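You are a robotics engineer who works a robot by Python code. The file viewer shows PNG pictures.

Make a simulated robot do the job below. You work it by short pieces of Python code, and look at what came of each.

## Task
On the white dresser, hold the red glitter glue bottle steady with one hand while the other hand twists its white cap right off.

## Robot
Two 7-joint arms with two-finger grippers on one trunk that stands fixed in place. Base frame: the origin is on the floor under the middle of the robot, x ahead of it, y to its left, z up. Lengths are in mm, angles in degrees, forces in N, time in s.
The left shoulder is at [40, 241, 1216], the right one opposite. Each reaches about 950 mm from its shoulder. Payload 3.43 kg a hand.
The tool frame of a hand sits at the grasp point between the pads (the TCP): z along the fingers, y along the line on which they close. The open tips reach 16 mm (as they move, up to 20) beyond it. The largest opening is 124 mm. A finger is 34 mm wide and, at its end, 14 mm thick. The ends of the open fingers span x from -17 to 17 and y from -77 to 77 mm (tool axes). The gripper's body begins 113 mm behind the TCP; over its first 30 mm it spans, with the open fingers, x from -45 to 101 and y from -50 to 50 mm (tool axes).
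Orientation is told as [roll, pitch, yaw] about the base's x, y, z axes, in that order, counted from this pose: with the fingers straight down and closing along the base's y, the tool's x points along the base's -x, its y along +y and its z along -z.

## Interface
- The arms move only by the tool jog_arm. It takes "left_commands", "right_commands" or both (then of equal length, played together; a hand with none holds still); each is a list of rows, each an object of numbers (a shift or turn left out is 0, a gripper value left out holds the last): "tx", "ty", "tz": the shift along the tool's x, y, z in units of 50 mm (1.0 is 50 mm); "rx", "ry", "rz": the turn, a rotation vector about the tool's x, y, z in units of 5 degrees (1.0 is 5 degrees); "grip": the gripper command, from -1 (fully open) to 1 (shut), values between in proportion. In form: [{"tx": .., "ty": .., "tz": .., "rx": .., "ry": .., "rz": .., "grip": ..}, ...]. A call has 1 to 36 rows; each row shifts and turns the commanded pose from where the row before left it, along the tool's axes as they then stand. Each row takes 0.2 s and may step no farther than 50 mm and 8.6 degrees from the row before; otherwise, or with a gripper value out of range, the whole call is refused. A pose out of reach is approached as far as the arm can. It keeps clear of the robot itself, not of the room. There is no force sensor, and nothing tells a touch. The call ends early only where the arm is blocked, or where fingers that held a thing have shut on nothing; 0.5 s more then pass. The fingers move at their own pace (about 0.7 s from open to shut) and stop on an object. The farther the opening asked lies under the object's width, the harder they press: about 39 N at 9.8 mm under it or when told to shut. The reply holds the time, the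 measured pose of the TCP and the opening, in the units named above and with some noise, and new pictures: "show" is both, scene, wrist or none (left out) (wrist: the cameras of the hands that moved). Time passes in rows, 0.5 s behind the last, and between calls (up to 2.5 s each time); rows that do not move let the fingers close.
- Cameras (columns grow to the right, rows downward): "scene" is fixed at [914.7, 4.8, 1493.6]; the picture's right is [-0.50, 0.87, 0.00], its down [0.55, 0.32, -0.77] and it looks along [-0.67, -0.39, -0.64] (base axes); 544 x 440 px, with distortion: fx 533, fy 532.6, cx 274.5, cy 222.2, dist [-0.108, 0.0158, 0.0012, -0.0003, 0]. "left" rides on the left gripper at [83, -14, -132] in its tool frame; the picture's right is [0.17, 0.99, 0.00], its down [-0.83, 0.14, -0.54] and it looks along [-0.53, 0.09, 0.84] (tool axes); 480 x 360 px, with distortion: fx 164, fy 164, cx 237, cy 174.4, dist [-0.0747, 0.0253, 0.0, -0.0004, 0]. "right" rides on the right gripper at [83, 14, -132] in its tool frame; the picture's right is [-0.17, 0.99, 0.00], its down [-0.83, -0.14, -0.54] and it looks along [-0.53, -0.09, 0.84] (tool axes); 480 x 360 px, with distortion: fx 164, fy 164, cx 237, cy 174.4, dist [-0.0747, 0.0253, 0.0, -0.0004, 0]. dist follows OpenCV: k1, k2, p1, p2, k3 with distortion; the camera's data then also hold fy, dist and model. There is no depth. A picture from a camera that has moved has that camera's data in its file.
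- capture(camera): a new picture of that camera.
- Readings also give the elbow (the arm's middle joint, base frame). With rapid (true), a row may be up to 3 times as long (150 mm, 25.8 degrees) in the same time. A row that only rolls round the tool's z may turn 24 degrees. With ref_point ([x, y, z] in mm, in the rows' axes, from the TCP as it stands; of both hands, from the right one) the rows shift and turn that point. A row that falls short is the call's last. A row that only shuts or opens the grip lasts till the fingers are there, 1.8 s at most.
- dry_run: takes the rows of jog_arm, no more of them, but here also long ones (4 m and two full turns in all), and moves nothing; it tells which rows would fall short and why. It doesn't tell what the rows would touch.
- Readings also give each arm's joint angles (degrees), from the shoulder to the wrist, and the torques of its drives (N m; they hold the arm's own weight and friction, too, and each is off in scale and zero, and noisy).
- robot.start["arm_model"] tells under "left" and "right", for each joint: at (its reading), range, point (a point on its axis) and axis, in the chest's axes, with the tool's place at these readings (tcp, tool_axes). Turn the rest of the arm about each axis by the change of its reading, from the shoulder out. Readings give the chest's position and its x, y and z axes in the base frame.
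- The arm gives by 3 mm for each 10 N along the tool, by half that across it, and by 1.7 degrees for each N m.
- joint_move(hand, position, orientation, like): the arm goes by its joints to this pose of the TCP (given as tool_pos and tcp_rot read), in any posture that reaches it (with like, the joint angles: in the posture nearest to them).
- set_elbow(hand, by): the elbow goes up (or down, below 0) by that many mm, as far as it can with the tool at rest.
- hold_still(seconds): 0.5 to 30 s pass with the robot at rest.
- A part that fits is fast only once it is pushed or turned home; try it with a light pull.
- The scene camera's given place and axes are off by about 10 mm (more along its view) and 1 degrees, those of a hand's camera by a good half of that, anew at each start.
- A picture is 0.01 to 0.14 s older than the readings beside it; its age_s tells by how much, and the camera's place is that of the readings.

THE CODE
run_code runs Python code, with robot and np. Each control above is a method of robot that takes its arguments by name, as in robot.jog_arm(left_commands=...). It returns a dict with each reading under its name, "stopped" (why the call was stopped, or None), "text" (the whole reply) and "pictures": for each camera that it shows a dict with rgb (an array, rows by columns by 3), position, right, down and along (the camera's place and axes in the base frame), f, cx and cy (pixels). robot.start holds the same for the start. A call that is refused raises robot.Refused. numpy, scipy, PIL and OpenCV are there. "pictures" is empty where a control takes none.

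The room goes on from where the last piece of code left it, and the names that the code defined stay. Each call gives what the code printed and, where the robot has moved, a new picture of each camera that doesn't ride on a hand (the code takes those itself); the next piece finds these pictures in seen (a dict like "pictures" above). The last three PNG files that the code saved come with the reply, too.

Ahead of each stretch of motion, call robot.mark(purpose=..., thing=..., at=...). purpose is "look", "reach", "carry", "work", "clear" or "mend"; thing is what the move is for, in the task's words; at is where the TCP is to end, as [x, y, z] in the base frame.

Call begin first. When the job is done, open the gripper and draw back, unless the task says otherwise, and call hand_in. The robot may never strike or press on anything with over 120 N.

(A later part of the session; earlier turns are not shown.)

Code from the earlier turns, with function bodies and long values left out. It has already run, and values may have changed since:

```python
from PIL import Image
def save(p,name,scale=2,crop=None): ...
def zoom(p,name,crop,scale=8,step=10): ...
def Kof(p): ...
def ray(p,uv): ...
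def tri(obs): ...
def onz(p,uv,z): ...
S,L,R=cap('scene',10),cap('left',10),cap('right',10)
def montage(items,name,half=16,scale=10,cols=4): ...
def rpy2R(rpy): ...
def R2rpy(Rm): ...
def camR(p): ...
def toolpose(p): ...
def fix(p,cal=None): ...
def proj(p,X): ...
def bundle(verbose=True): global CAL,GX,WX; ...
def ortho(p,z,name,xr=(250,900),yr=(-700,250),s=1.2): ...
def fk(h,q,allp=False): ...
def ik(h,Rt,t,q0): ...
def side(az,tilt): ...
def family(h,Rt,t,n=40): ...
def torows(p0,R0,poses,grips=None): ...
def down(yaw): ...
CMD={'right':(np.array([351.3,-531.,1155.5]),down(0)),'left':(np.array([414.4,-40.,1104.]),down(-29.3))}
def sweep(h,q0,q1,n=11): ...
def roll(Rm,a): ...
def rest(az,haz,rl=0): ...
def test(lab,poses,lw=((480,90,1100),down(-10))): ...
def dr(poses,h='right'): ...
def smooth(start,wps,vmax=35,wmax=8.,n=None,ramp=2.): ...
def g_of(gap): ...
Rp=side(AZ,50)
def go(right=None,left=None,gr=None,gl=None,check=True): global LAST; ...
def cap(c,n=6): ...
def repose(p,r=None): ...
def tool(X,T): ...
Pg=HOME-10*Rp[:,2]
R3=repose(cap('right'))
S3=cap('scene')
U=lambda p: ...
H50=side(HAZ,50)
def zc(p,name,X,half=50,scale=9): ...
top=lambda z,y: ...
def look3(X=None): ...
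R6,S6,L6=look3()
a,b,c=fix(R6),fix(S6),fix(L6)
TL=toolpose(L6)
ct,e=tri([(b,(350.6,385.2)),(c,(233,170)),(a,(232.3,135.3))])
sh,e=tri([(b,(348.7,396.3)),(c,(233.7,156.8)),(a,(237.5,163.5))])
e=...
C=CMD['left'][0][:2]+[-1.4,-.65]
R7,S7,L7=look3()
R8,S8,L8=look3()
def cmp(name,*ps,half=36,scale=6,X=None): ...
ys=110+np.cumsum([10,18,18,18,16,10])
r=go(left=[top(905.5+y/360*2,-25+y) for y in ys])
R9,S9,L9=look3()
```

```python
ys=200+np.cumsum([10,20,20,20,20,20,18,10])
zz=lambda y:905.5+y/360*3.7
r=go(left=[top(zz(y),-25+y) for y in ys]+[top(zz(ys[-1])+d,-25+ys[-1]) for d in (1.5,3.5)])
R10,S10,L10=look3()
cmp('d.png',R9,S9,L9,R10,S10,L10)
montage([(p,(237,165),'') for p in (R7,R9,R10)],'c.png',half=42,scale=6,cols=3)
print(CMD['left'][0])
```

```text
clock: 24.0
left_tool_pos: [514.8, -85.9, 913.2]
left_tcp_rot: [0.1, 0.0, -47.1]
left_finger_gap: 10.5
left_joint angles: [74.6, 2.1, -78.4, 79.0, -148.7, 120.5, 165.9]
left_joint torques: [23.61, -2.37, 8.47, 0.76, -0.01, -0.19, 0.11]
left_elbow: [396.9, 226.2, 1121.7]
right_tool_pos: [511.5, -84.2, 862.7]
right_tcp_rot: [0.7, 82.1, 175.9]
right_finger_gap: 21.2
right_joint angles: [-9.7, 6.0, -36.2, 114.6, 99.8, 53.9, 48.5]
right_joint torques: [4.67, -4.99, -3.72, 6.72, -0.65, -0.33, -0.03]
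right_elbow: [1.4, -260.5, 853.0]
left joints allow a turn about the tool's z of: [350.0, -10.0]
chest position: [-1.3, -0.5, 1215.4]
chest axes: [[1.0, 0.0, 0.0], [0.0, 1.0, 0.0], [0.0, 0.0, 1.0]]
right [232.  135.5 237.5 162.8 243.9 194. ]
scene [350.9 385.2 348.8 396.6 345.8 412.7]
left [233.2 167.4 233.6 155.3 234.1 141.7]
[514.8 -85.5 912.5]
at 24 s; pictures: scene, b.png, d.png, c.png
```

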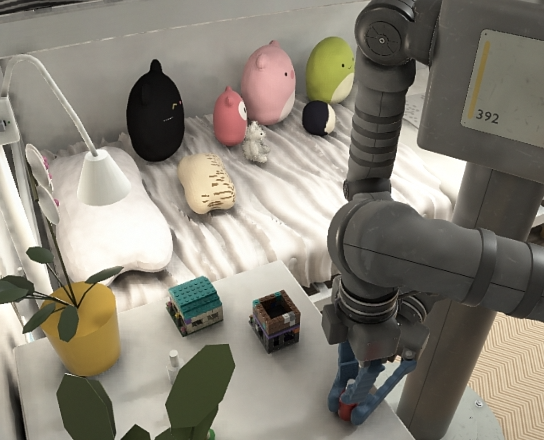

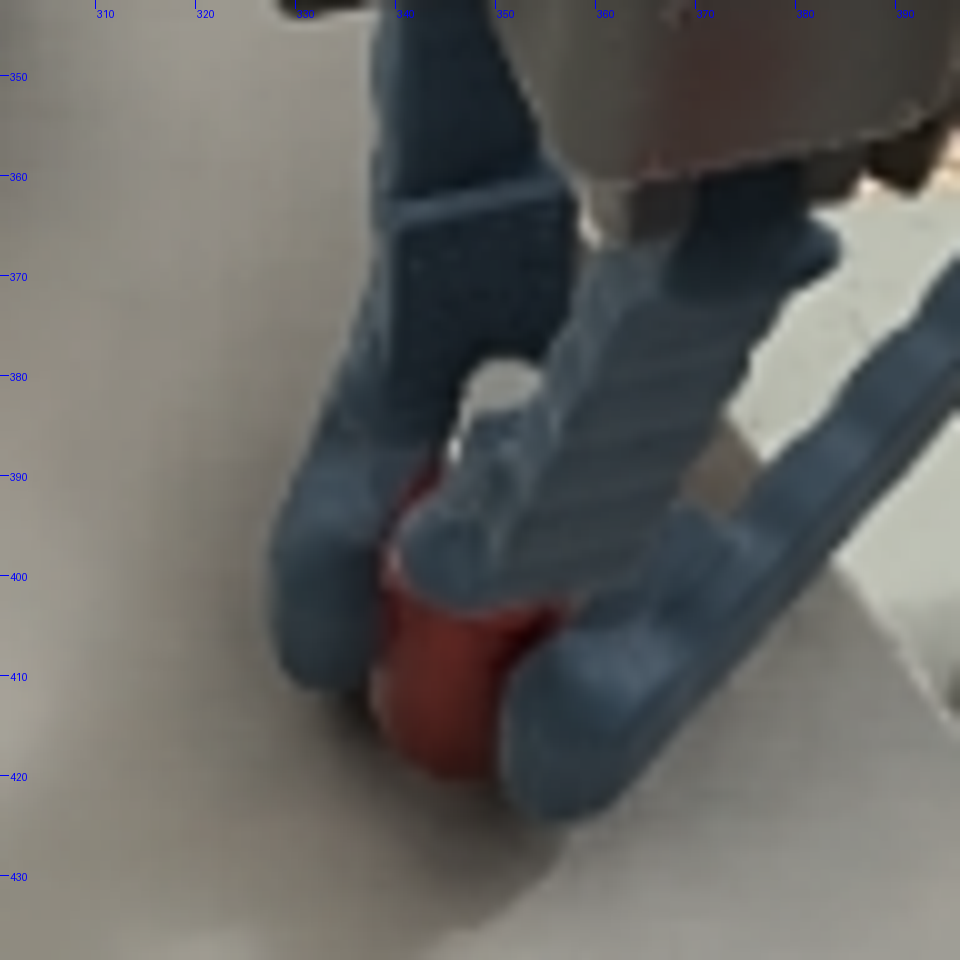

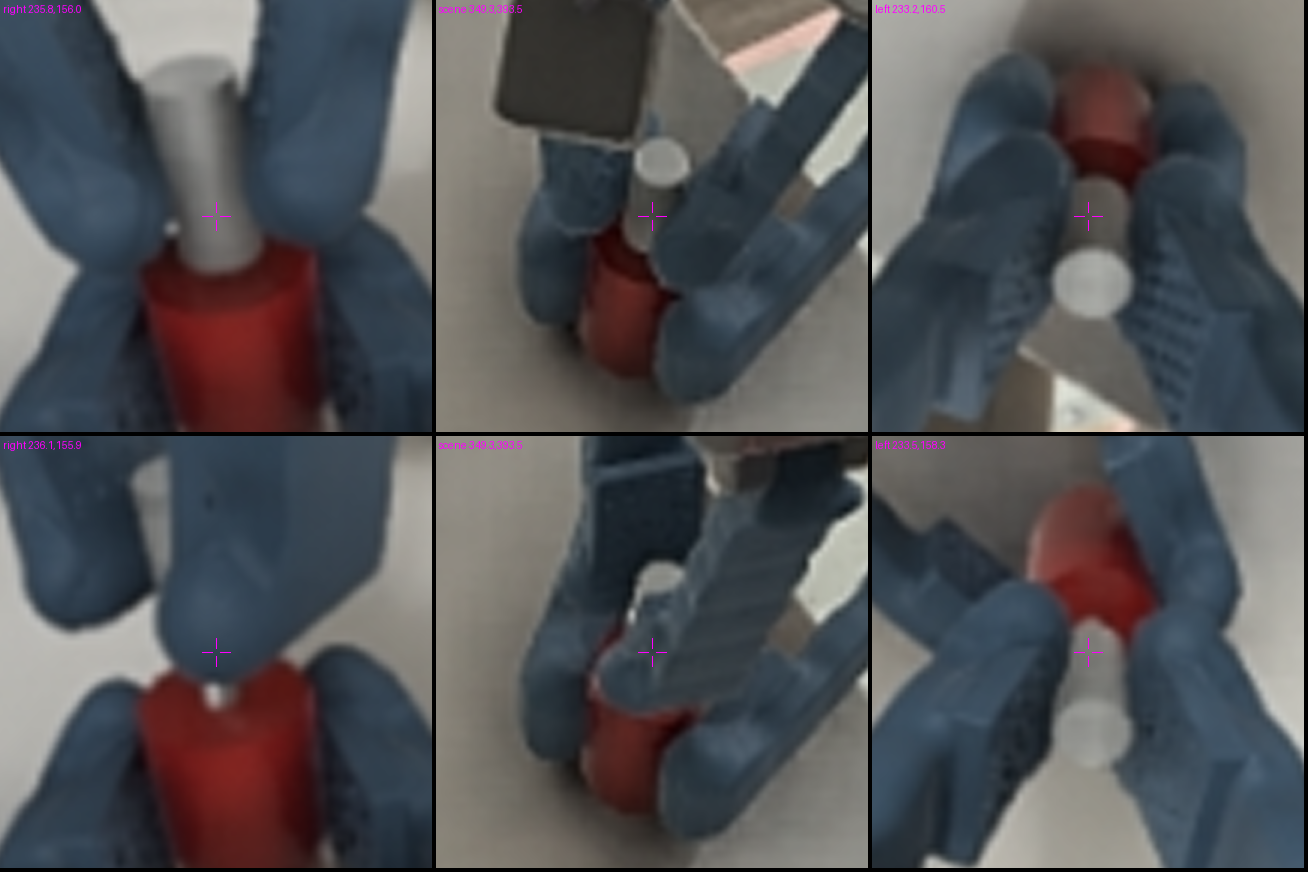

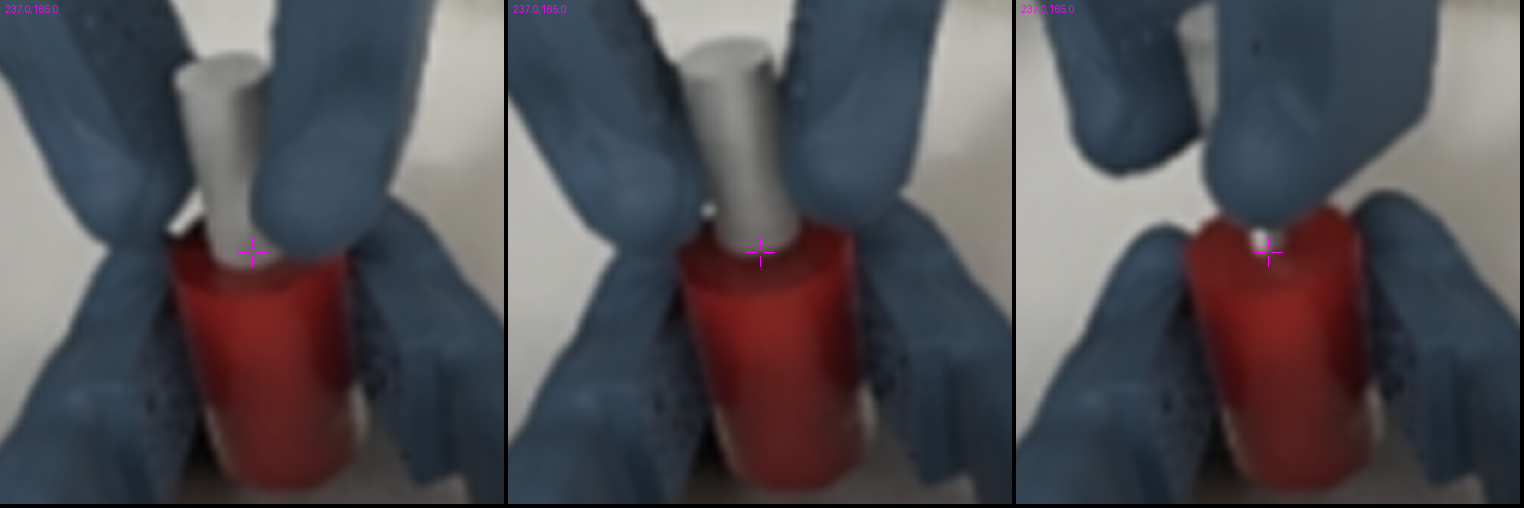

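```python
YW=-47
robot.mark(purpose='work',thing='white cap',at=[*map(float,C),955.])
r=go(left=[top(z,YW) for z in (915,920,928,938,948,955)])
R11,S11,L11=look3(np.r_[C,905])
```

```text
clock: 25.6
left_tool_pos: [515.5, -86.3, 953.9]
left_tcp_rot: [0.1, 0.0, -47.2]
left_finger_gap: 10.5
left_joint angles: [79.0, 2.2, -77.5, 79.9, -146.5, 123.9, 164.9]
left_joint torques: [23.59, -2.4, 8.31, 0.05, 0.09, -0.13, 0.09]
left_elbow: [404.4, 227.1, 1152.5]
right_tool_pos: [511.4, -84.2, 862.7]
right_tcp_rot: [1.0, 82.1, 175.9]
right_finger_gap: 21.2
right_joint angles: [-9.7, 6.0, -36.2, 114.6, 99.8, 53.9, 48.6]
right_joint torques: [4.11, -5.2, -2.92, 7.11, -0.52, -0.35, -0.1]
right_elbow: [1.4, -260.5, 853.0]
left joints allow a turn about the tool's z of: [350.0, -10.0]
chest position: [-1.3, -0.5, 1215.4]
chest axes: [[1.0, 0.0, 0.0], [0.0, 1.0, 0.0], [0.0, 0.0, 1.0]]
right [231.9 135.4 237.5 162.8 243.8 194. ]
scene [350.9 385.2 348.8 396.6 345.8 412.7]
left [234.3 149.3 234.6 141.  234.9 131.4]
at 26 s; pictures: scene, a.png, b.png, c.png
```

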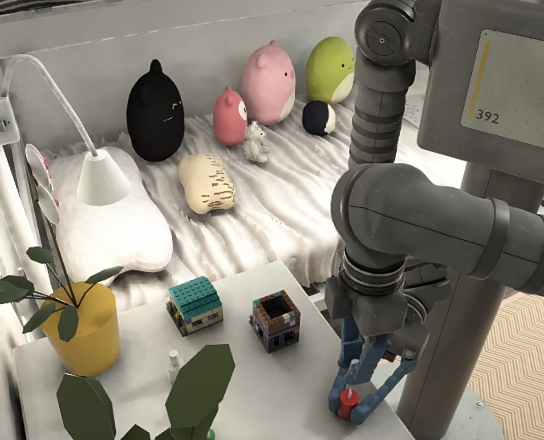

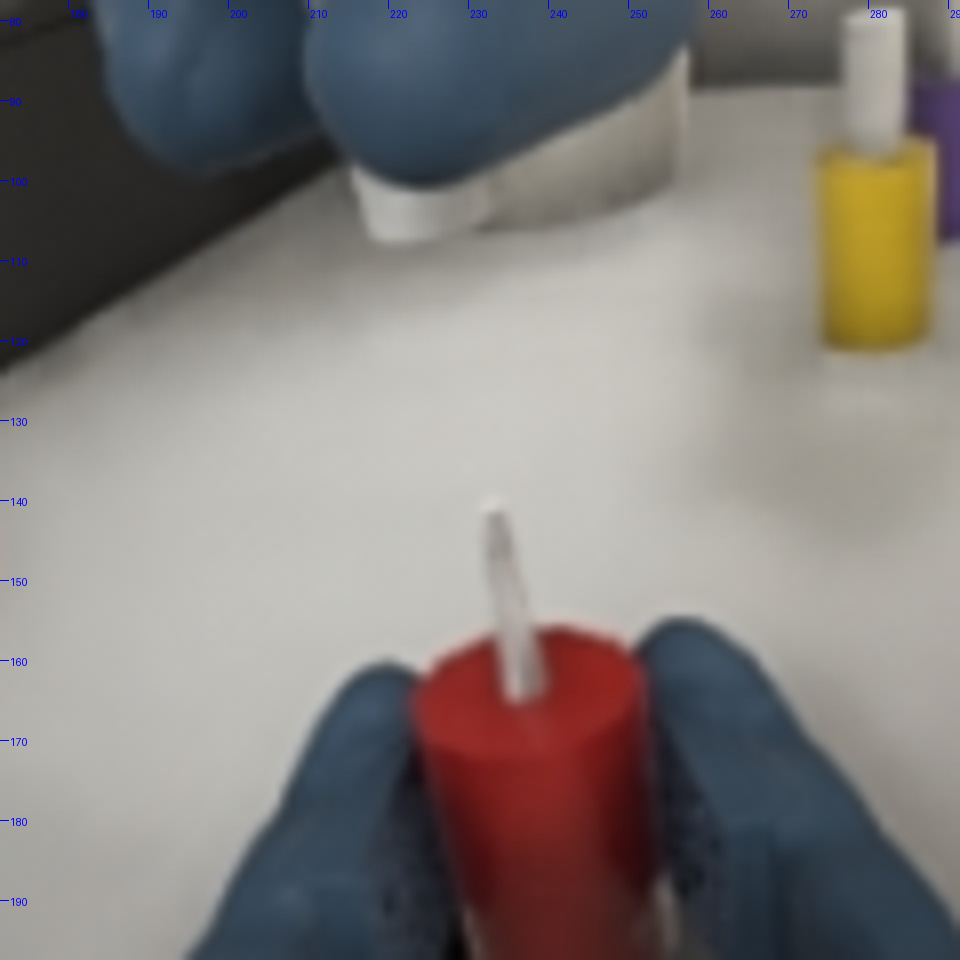

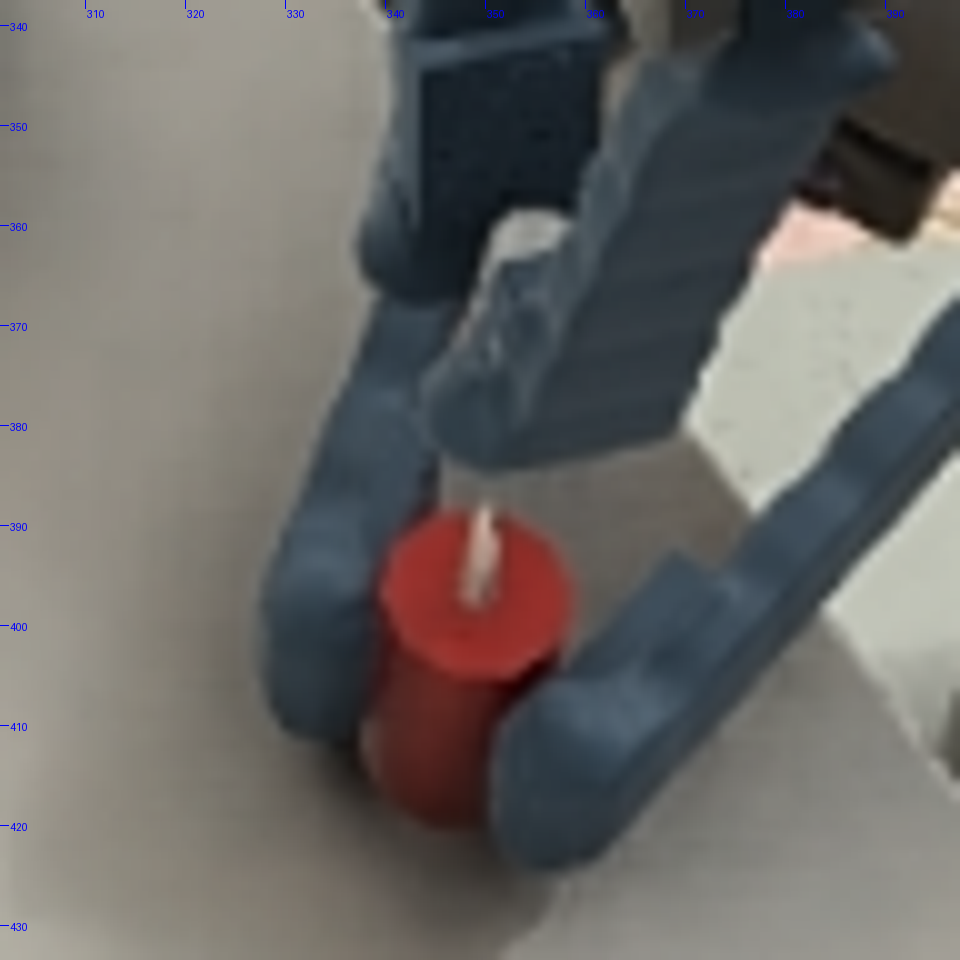

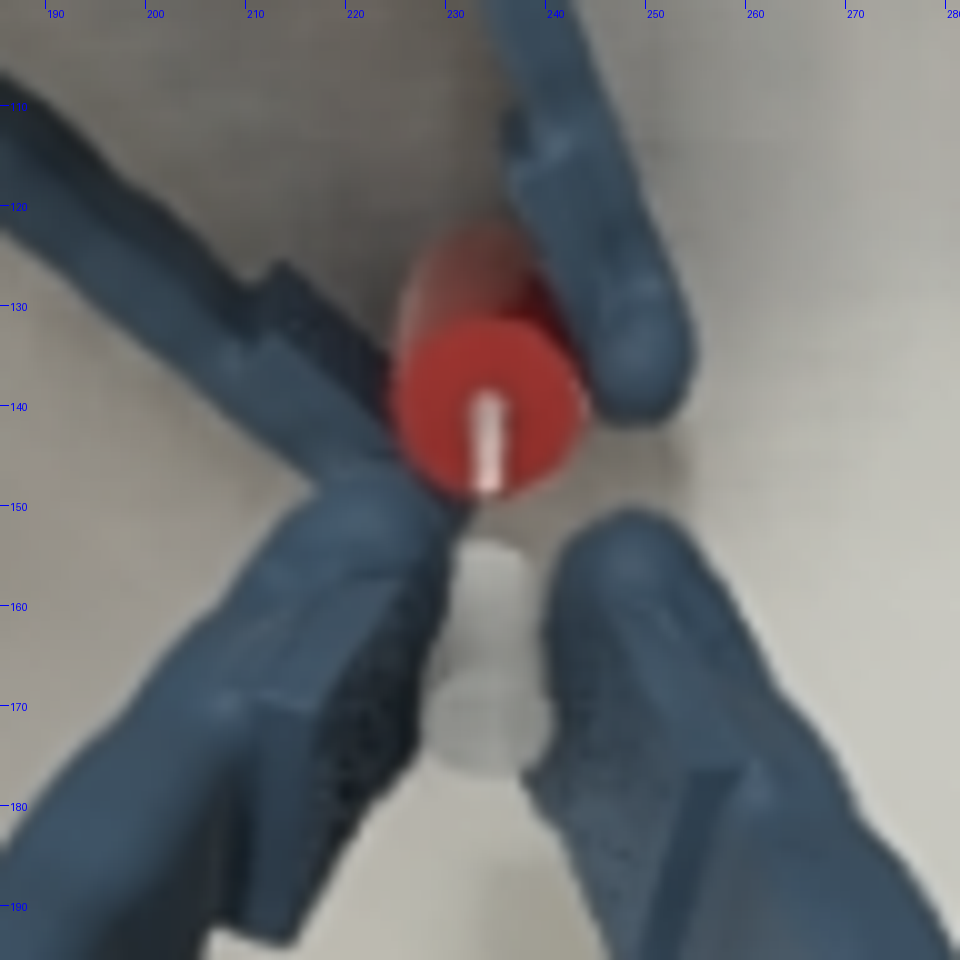

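```python
def onx(p,uv,x):
    o,d=ray(p,uv);return o+d*(x-o[0])/d[0]
TL=toolpose(L11);print(TL[1])
print('bottom before',onx(fix(R6),(236.5,167.6),514.3-6.3),'bottom now',onx(fix(R11),(224,107.2),TL[1][0]-6.3))
X,e=tri([(fix(L11),(234.2,171.5)),(fix(S11),(354.6,362.2))]);print('top',X,e,tool(X,TL))
X=onz(fix(L11),(234.5,153.5),TL[1][2]-25);print('rim near camera',tool(X,TL))
print('bottle foot',onx(fix(R11),(244.5,204),514.3-12.6))
```

```text
[515.3 -85.6 954.7]
bottom before [508.  -83.9 880.7] bottom now [509.  -84.1 931.4]
top [515.2 -85.7 957.2] [array([-0.4,  0.2]), array([0.2, 0.2])] [ 0.  -0.1 -2.5]
rim near camera [ 5.6 -0.7 25. ]
bottle foot [501.7 -84.3 839.8]
at 26 s; pictures: none, as the robot has not moved
```

```python
CP=np.array([592.,-35,862.5]);Y2=down(-62)
lp=smooth(CMD['left'],[((565,-53,935),down(-57)),(CP+[0,0,22],Y2),(CP+[0,0,8],Y2)],vmax=28,ramp=1.5)+[(CP+[0,0,3],Y2),(CP,Y2)]
robot.mark(purpose='carry',thing='white cap',at=CP.tolist())
r=go(left=lp)
R12,S12,L12=look3(CP-[0,0,12])
print(proj(fix(R12),[[*CP[:2],840],[CP[0]-6.3,CP[1]-1.5,840]]))
montage([(p,(234,163),'') for p in (L11,L12)],'b.png',half=26,scale=12,cols=2)
```

```text
clock: 27.5
left_tool_pos: [591.9, -34.0, 863.9]
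left_tcp_rot: [0.1, 0.0, -61.9]
left_finger_gap: 10.5
left_joint angles: [74.0, 3.7, -80.9, 63.9, -143.2, 109.4, 141.8]
left_joint torques: [23.96, -2.72, 6.62, 0.58, -0.08, -0.39, 0.12]
left_elbow: [394.0, 235.5, 1117.9]
right_tool_pos: [511.3, -84.1, 862.7]
right_tcp_rot: [0.9, 82.1, 175.9]
right_finger_gap: 21.2
right_joint angles: [-9.7, 6.0, -36.2, 114.6, 99.8, 53.9, 48.5]
right_joint torques: [5.48, -4.33, -3.35, 6.84, -0.66, -0.4, -0.04]
right_elbow: [1.4, -260.5, 853.0]
left joints allow a turn about the tool's z of: [320.0, -40.0]
chest position: [-1.4, -0.5, 1215.4]
chest axes: [[1.0, 0.0, 0.0001], [0.0, 1.0, 0.0], [-0.0001, 0.0, 1.0]]
right [232.  135.4 237.6 162.7 243.9 193.9]
scene [350.9 385.2 348.8 396.6 345.8 412.7]
left [105.8 194.2 126.1 174.4 147.4 153.8]
[[200.8 161.6]
 [201.6 164. ]]
at 28 s; pictures: scene, a.png, c.png, b.png
```

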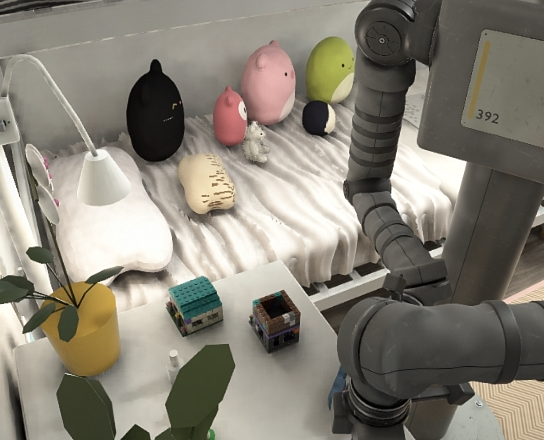

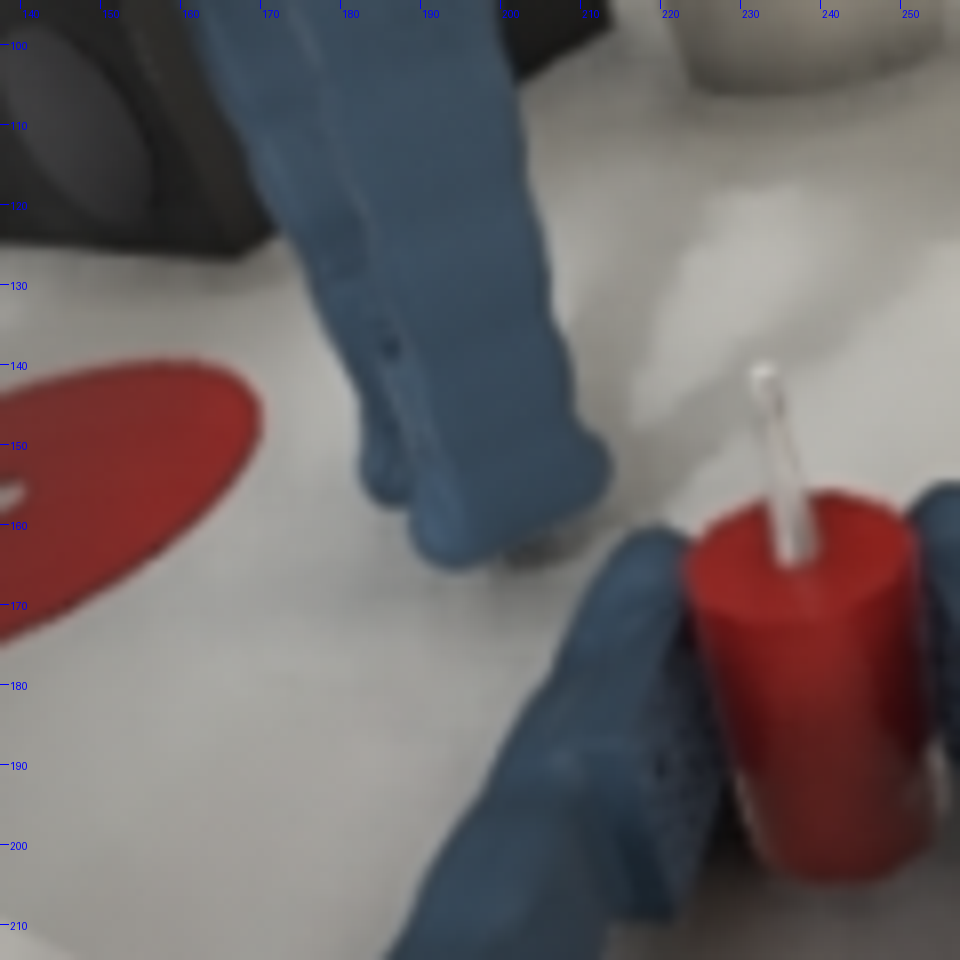

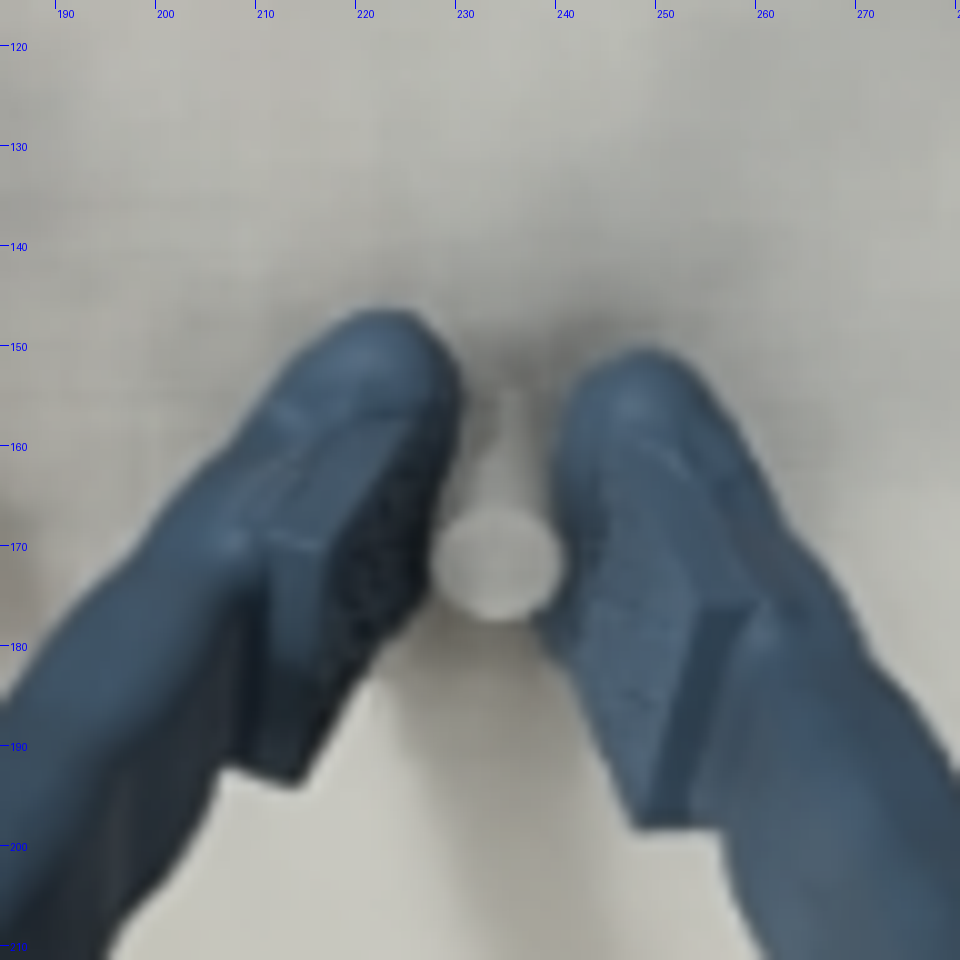

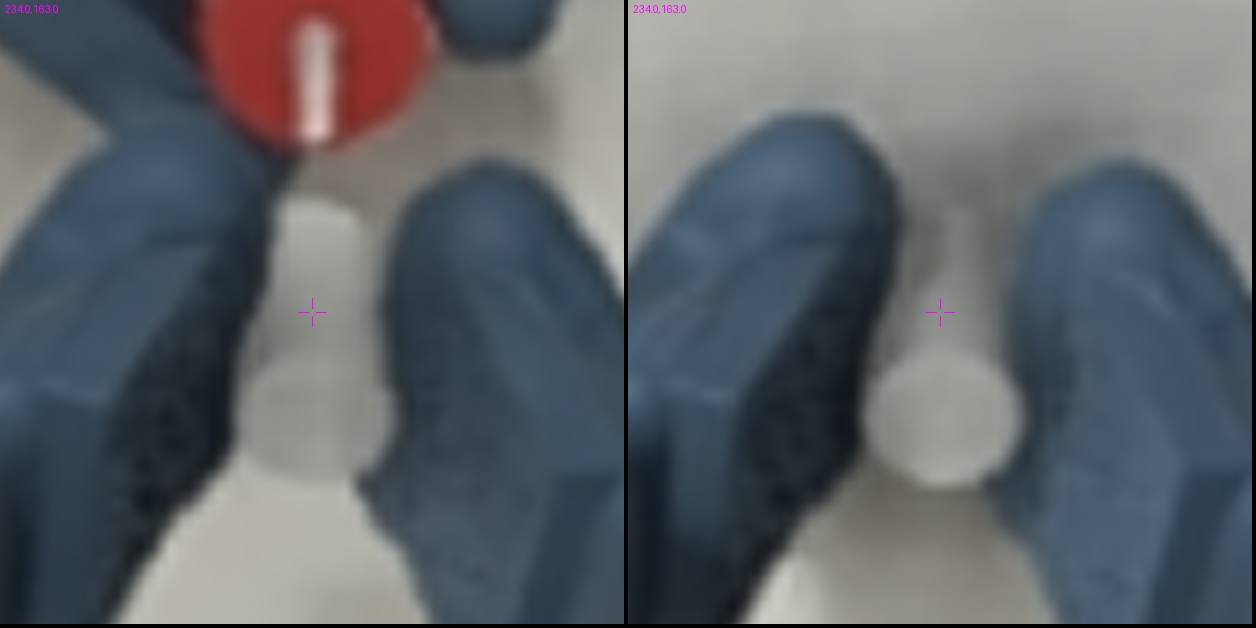

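```python
WS2=np.array([514.0,-85.2,868]);Pw2=WS2-10*H50[:,2]
LE=(np.array([545.,95,1050]),Y2)
lp=[CMD['left']]*3+smooth(CMD['left'],[(CP+[0,0,45],Y2),LE],vmax=32,ramp=2)
gl=[g_of(36)]*6+[-1]*(len(lp)-6)
rp=[CMD['right']]*(len(lp)-7)+smooth(CMD['right'],[(Pw2,H50)],wmax=7.5,ramp=1.5)
gr=[None]*2+[g_of(39)]*(len(lp)-2)
print(len(lp),len(rp))
robot.mark(purpose='clear',thing='white cap',at=LE[0].tolist())
r=go(left=lp,right=rp,gl=gl,gr=gr)
R13,S13,L13=look3()
zoom(R13,'a.png',(130,30,330,230),5);zc(L13,'c.png',np.array([560,-55,850]),60,8)
```

```text
13 13
clock: 31.6
left_tool_pos: [546.2, 94.5, 1049.4]
left_tcp_rot: [0.0, -0.2, -61.9]
left_finger_gap: 123.9
left_joint angles: [90.0, 26.5, -77.3, 91.9, -135.7, 128.5, 137.5]
left_joint torques: [23.77, -1.23, 8.67, -1.86, 0.05, -0.1, 0.13]
left_elbow: [379.9, 378.4, 1221.4]
right_tool_pos: [507.2, -84.9, 875.0]
right_tcp_rot: [0.0, 40.0, 175.0]
right_finger_gap: 38.2
right_joint angles: [6.9, -6.9, -26.8, 123.7, 117.0, 119.0, -19.0]
right_joint torques: [11.34, -8.27, -3.31, 5.52, -0.31, -0.47, -0.12]
right_elbow: [112.7, -184.1, 860.5]
left joints allow a turn about the tool's z of: [320.0, -50.0]
right joints allow a turn about the tool's z of: [0.0, -220.0]
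chest position: [-1.3, -0.5, 1215.4]
chest axes: [[1.0, 0.0, 0.0], [0.0, 1.0, 0.0], [0.0, 0.0, 1.0]]
right [235.9 167.1 239.2 172.2 242.4 177.3]
scene [350.9 385.2 348.8 396.6 345.8 412.7]
left [171.9 185.3 175.8 178.2 180.9 168.9]
at 32 s; pictures: scene, b.png, a.png, c.png
```

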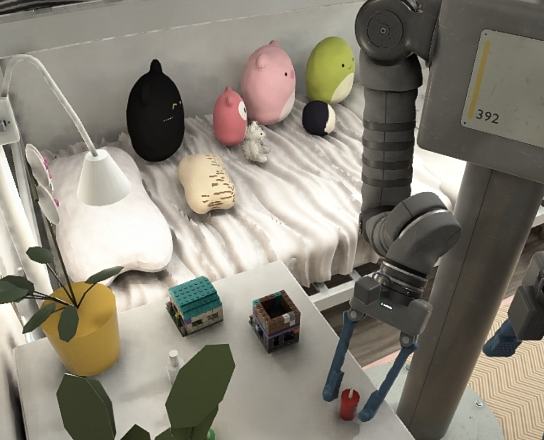

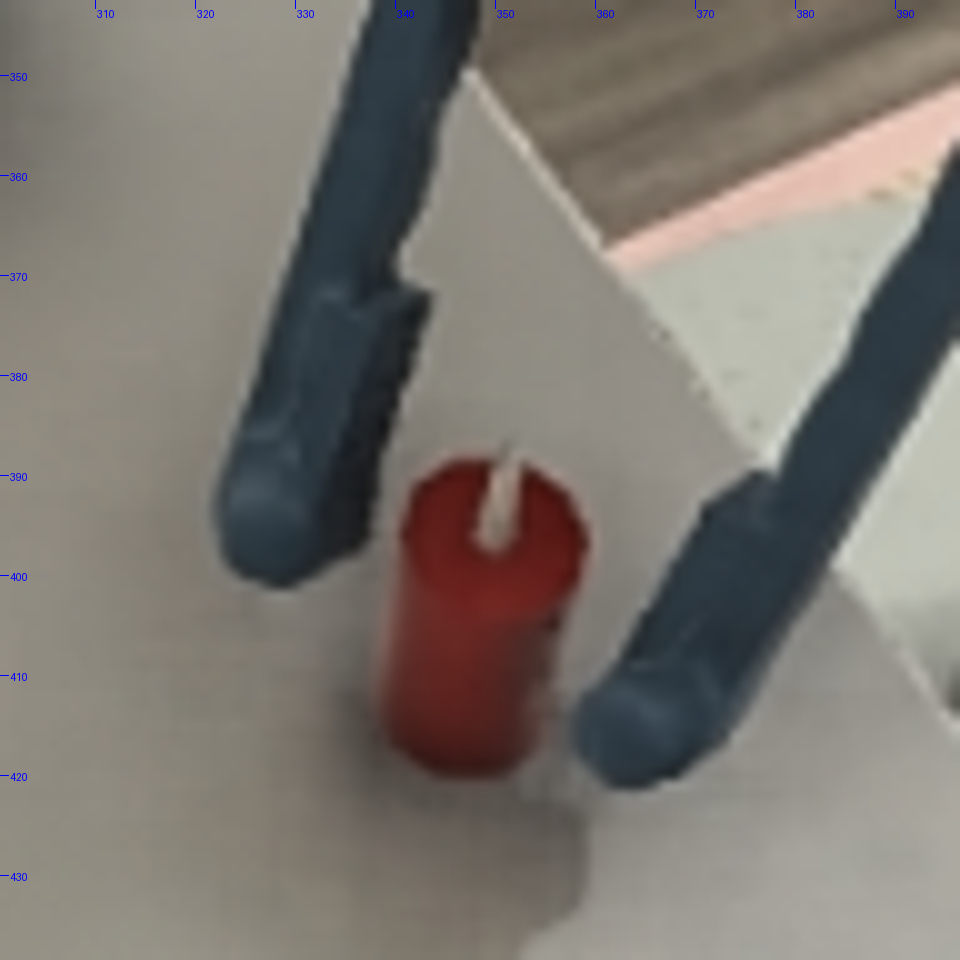

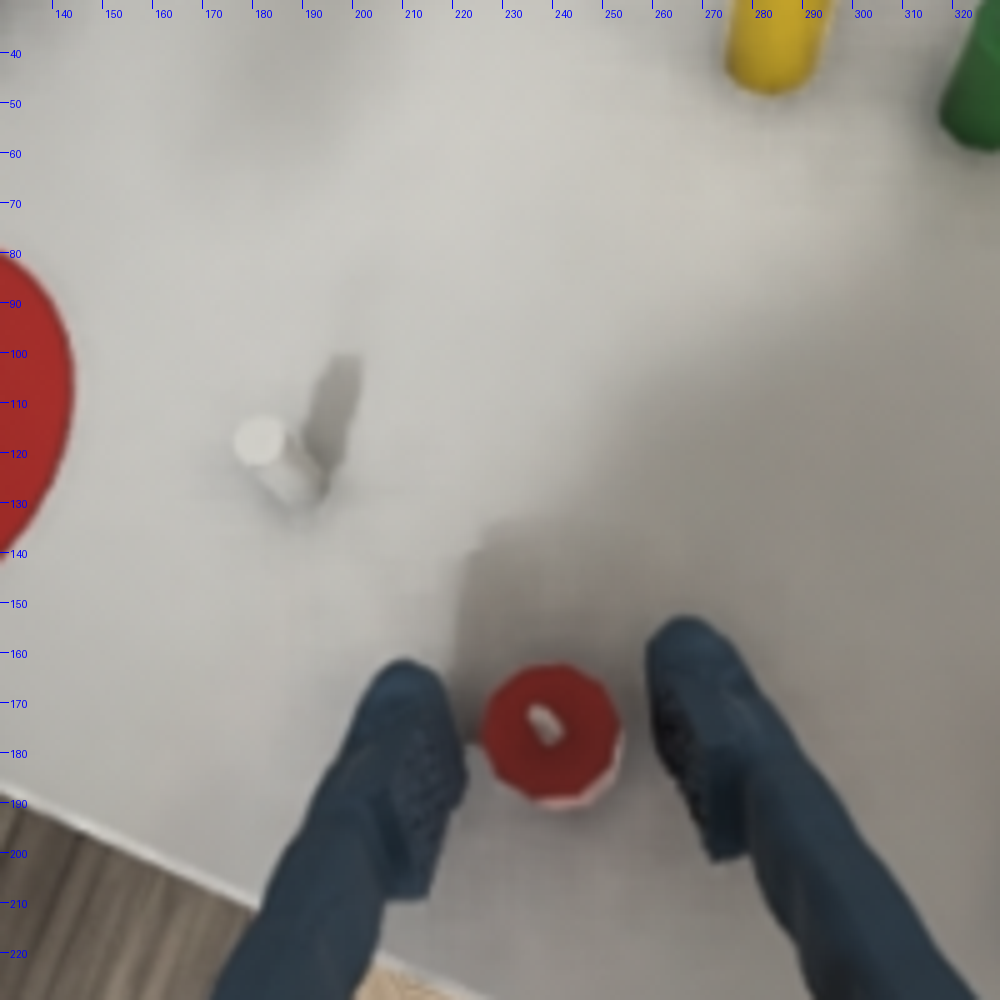

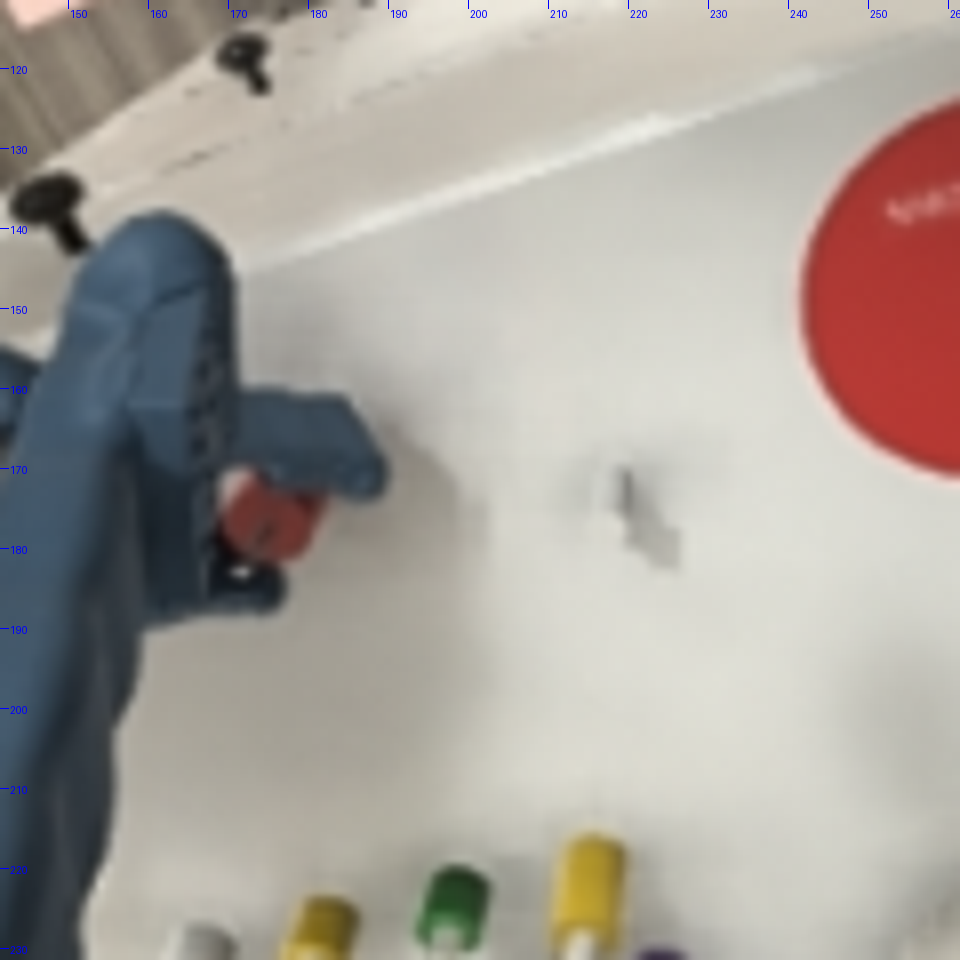

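```python
Pw3=Pw2+[-2.5,.3,0]
robot.mark(purpose='reach',thing='red glitter glue bottle',at=Pw3.tolist())
r=go(right=[(Pw3,H50)]*2,gr=[None,g_of(18)])
assert 22<r['right_finger_gap']<28
back=smooth(CMD['right'],[(Pw3+[0,0,20],H50),(Pw3+[28,-60,75],side(-7,50)),(Pg+[-35,65,95],side(-17,50)),(Pg+[-2,3,60],Rp),(Pg+[0,0,7],Rp)],vmax=32)
back+=[(Pg+[0,0,2],Rp),(Pg+[0,0,-1.],Rp)]
robot.mark(purpose='carry',thing='red glitter glue bottle',at=back[-1][0].tolist())
r=go(right=back)
R14=repose(cap('right'));S14=cap('scene')
montage([(R3,(238,172),''),(R14,(238,172),''),(S3,(128,386),''),(S14,(128,386),'')],'a.png',half=32,scale=7,cols=2)
```

```text
clock: 32.4
left_tool_pos: [546.4, 94.3, 1049.3]
left_tcp_rot: [0.0, -0.1, -61.9]
left_finger_gap: 123.9
left_joint angles: [90.0, 26.5, -77.4, 91.8, -135.7, 128.5, 137.4]
left_joint torques: [23.23, -0.73, 8.54, -1.75, -0.01, -0.23, 0.17]
left_elbow: [381.5, 374.4, 1220.5]
right_tool_pos: [506.0, -83.8, 876.3]
right_tcp_rot: [0.0, 39.9, 175.0]
right_finger_gap: 25.9
right_joint angles: [6.6, -6.9, -27.0, 124.0, 116.6, 119.2, -19.0]
right_joint torques: [10.09, -7.76, -3.84, 5.72, -0.24, -0.48, -0.04]
right_elbow: [110.0, -182.2, 860.5]
right joints allow a turn about the tool's z of: [0.0, -220.0]
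chest position: [-1.3, -0.5, 1215.4]
chest axes: [[1.0, 0.0, 0.0], [0.0, 1.0, 0.0], [0.0, 0.0, 1.0]]
clock: 36.2
left_tool_pos: [546.3, 94.3, 1049.3]
left_tcp_rot: [0.0, -0.1, -61.9]
left_finger_gap: 123.9
left_joint angles: [90.0, 26.5, -77.4, 91.8, -135.7, 128.5, 137.5]
left_joint torques: [23.27, -0.32, 8.89, -1.82, 0.02, -0.22, 0.16]
left_elbow: [381.5, 374.4, 1220.5]
right_tool_pos: [636.0, -360.6, 876.0]
right_tcp_rot: [0.2, 40.0, 159.9]
right_finger_gap: 25.9
right_joint angles: [22.9, -1.5, 11.5, 104.5, 135.9, 104.8, -28.5]
right_joint torques: [16.42, -0.09, -3.68, 6.21, 0.0, -0.31, -0.05]
right_elbow: [210.0, -238.5, 889.9]
right joints allow a turn about the tool's z of: [40.0, -180.0]
chest position: [-1.3, -0.5, 1215.4]
chest axes: [[1.0, 0.0, 0.0], [0.0, 1.0, 0.0], [0.0, 0.0, 1.0]]
at 36 s; pictures: scene, a.png
```

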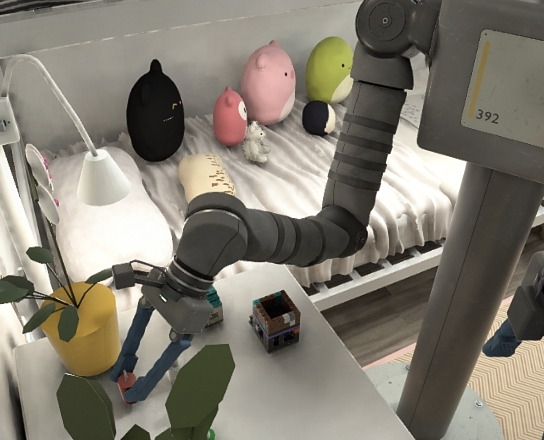

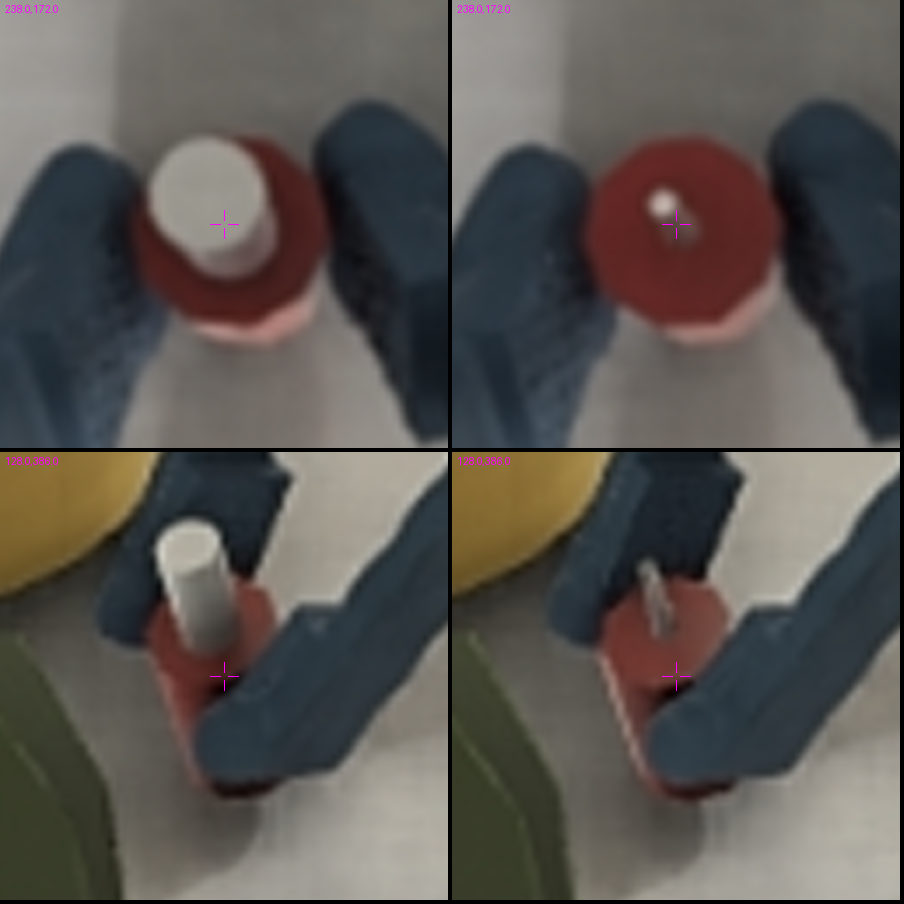

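```python
RE=(np.array([560.,-300,990]),Rp)
rp=[CMD['right']]*3+smooth(CMD['right'],[(Pg-Rp[:,2]*85,Rp),RE],vmax=26,ramp=2)
gr=[g_of(46) if p[2]<945 else -1 for p,_ in rp]
robot.mark(purpose='clear',thing='red glitter glue bottle',at=RE[0].tolist())
r=go(right=rp,gr=gr)
R15=repose(cap('right'));S15=cap('scene');L15=repose(cap('left'))
zoom(R15,'a.png',(0,0,480,360),3,20)
Image.fromarray(np.vstack([S['rgb'][130:440,:330],S15['rgb'][130:440,:330]])).resize((660,1240),Image.BICUBIC).save('b.png')
zc(L15,'c.png',CP,40,10)
```

```text
clock: 39.3
left_tool_pos: [546.4, 94.2, 1049.3]
left_tcp_rot: [0.0, -0.1, -61.9]
left_finger_gap: 123.9
left_joint angles: [90.0, 26.5, -77.4, 91.8, -135.7, 128.5, 137.4]
left_joint torques: [23.3, -0.54, 8.67, -1.65, 0.03, -0.17, 0.14]
left_elbow: [381.5, 374.4, 1220.5]
right_tool_pos: [559.1, -300.5, 989.7]
right_tcp_rot: [-0.4, 40.1, 159.6]
right_finger_gap: 123.8
right_joint angles: [25.8, 7.5, -3.6, 126.3, 110.4, 151.4, -44.7]
right_joint torques: [15.6, 0.54, -1.75, 3.37, -0.28, -0.29, -0.11]
right_elbow: [227.7, -286.6, 903.1]
right joints allow a turn about the tool's z of: [70.0, -190.0]
chest position: [-1.3, -0.5, 1215.4]
chest axes: [[1.0, 0.0, 0.0], [0.0, 1.0, 0.0], [0.0, 0.0, 1.0]]
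at 39 s; pictures: scene, a.png, b.png, c.png
```

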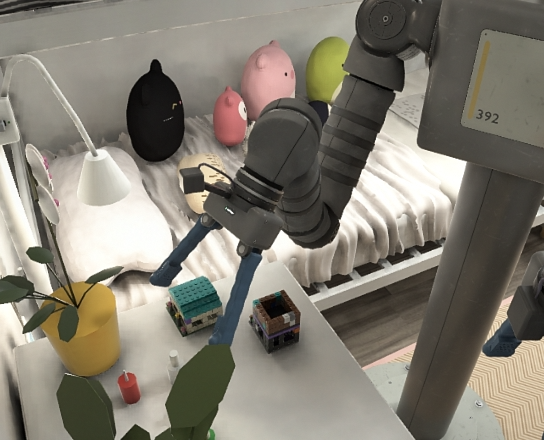

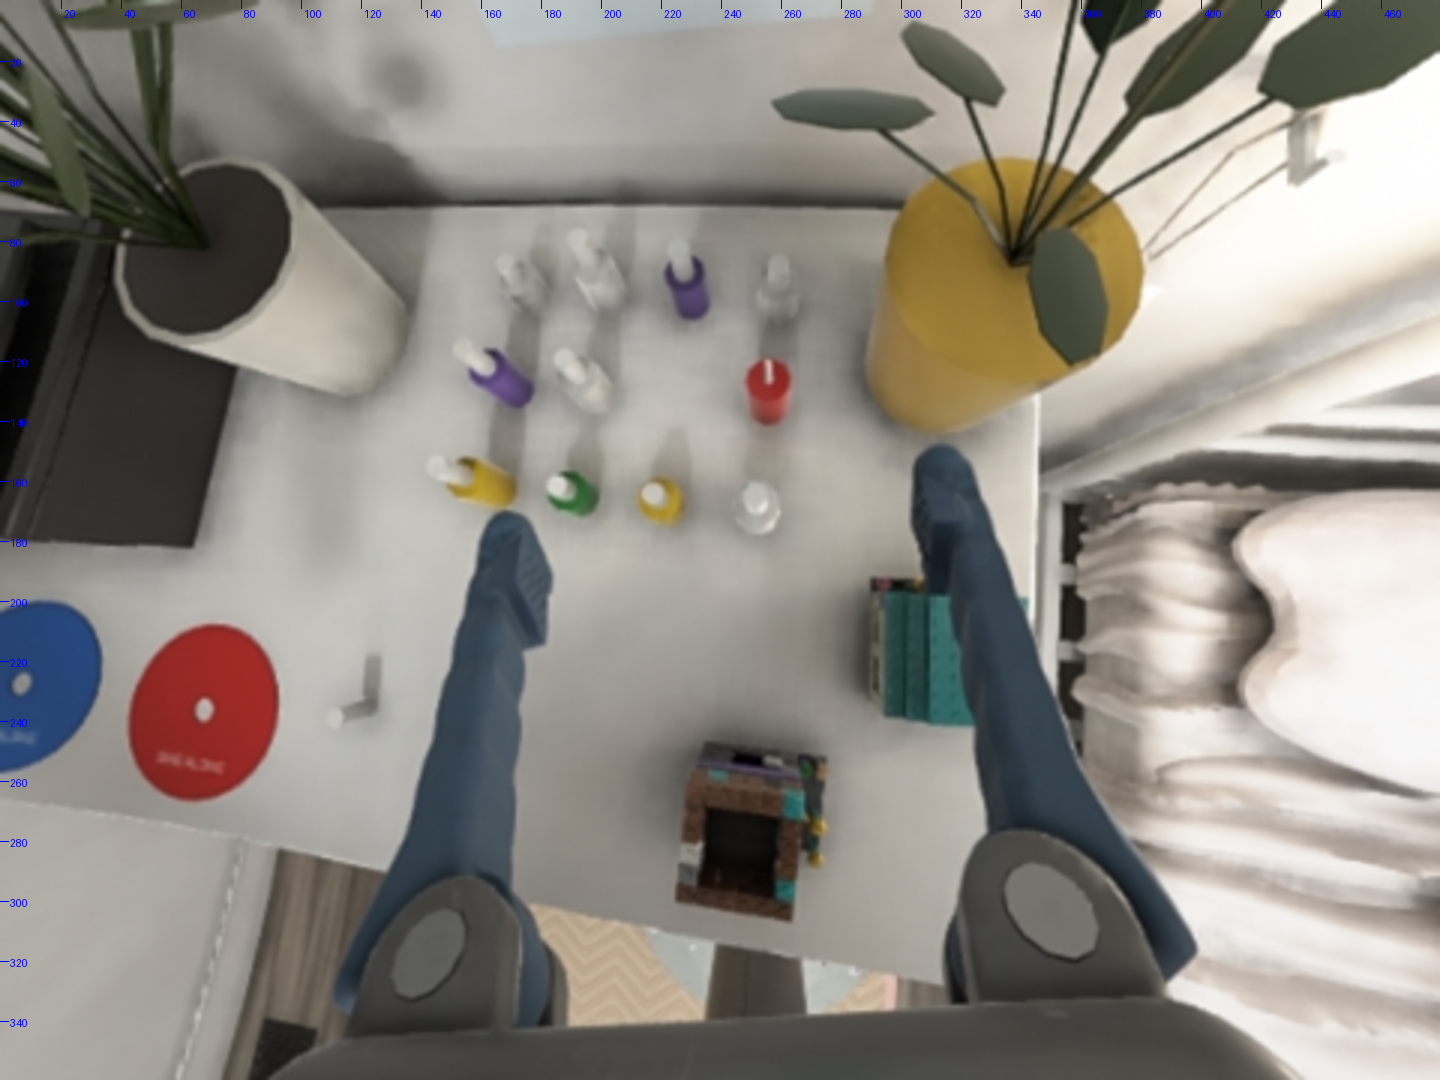

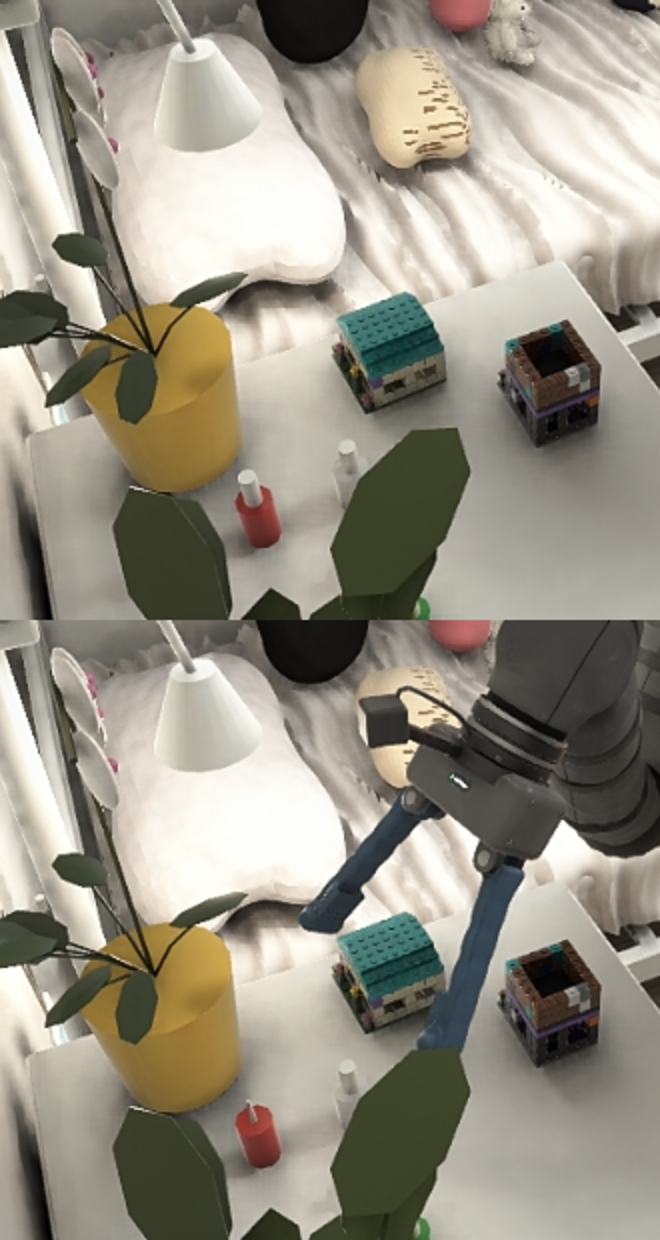

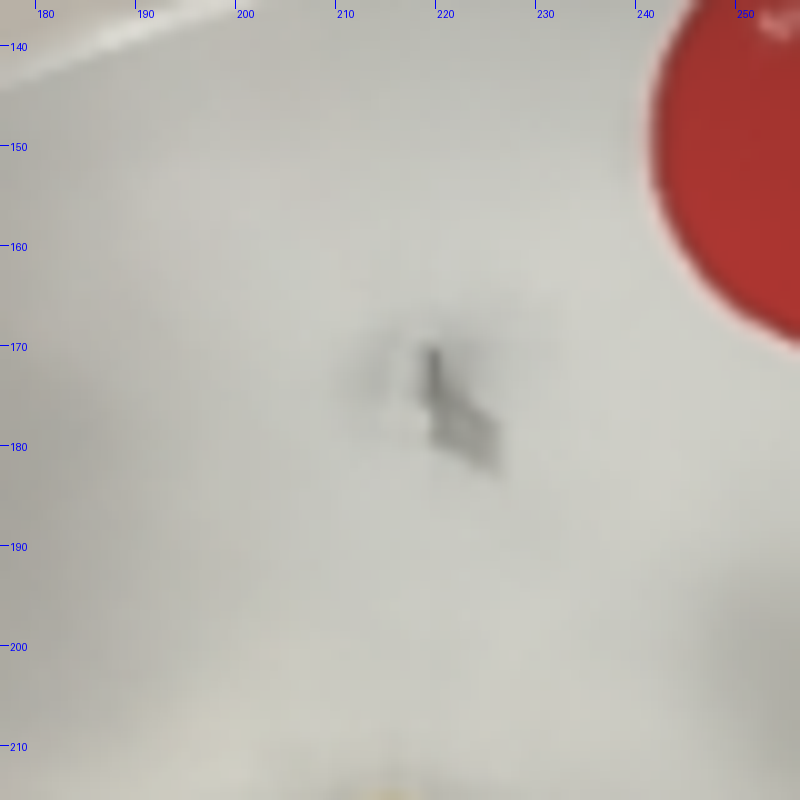

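Request:
hand_in()

```text
Handed in.
```

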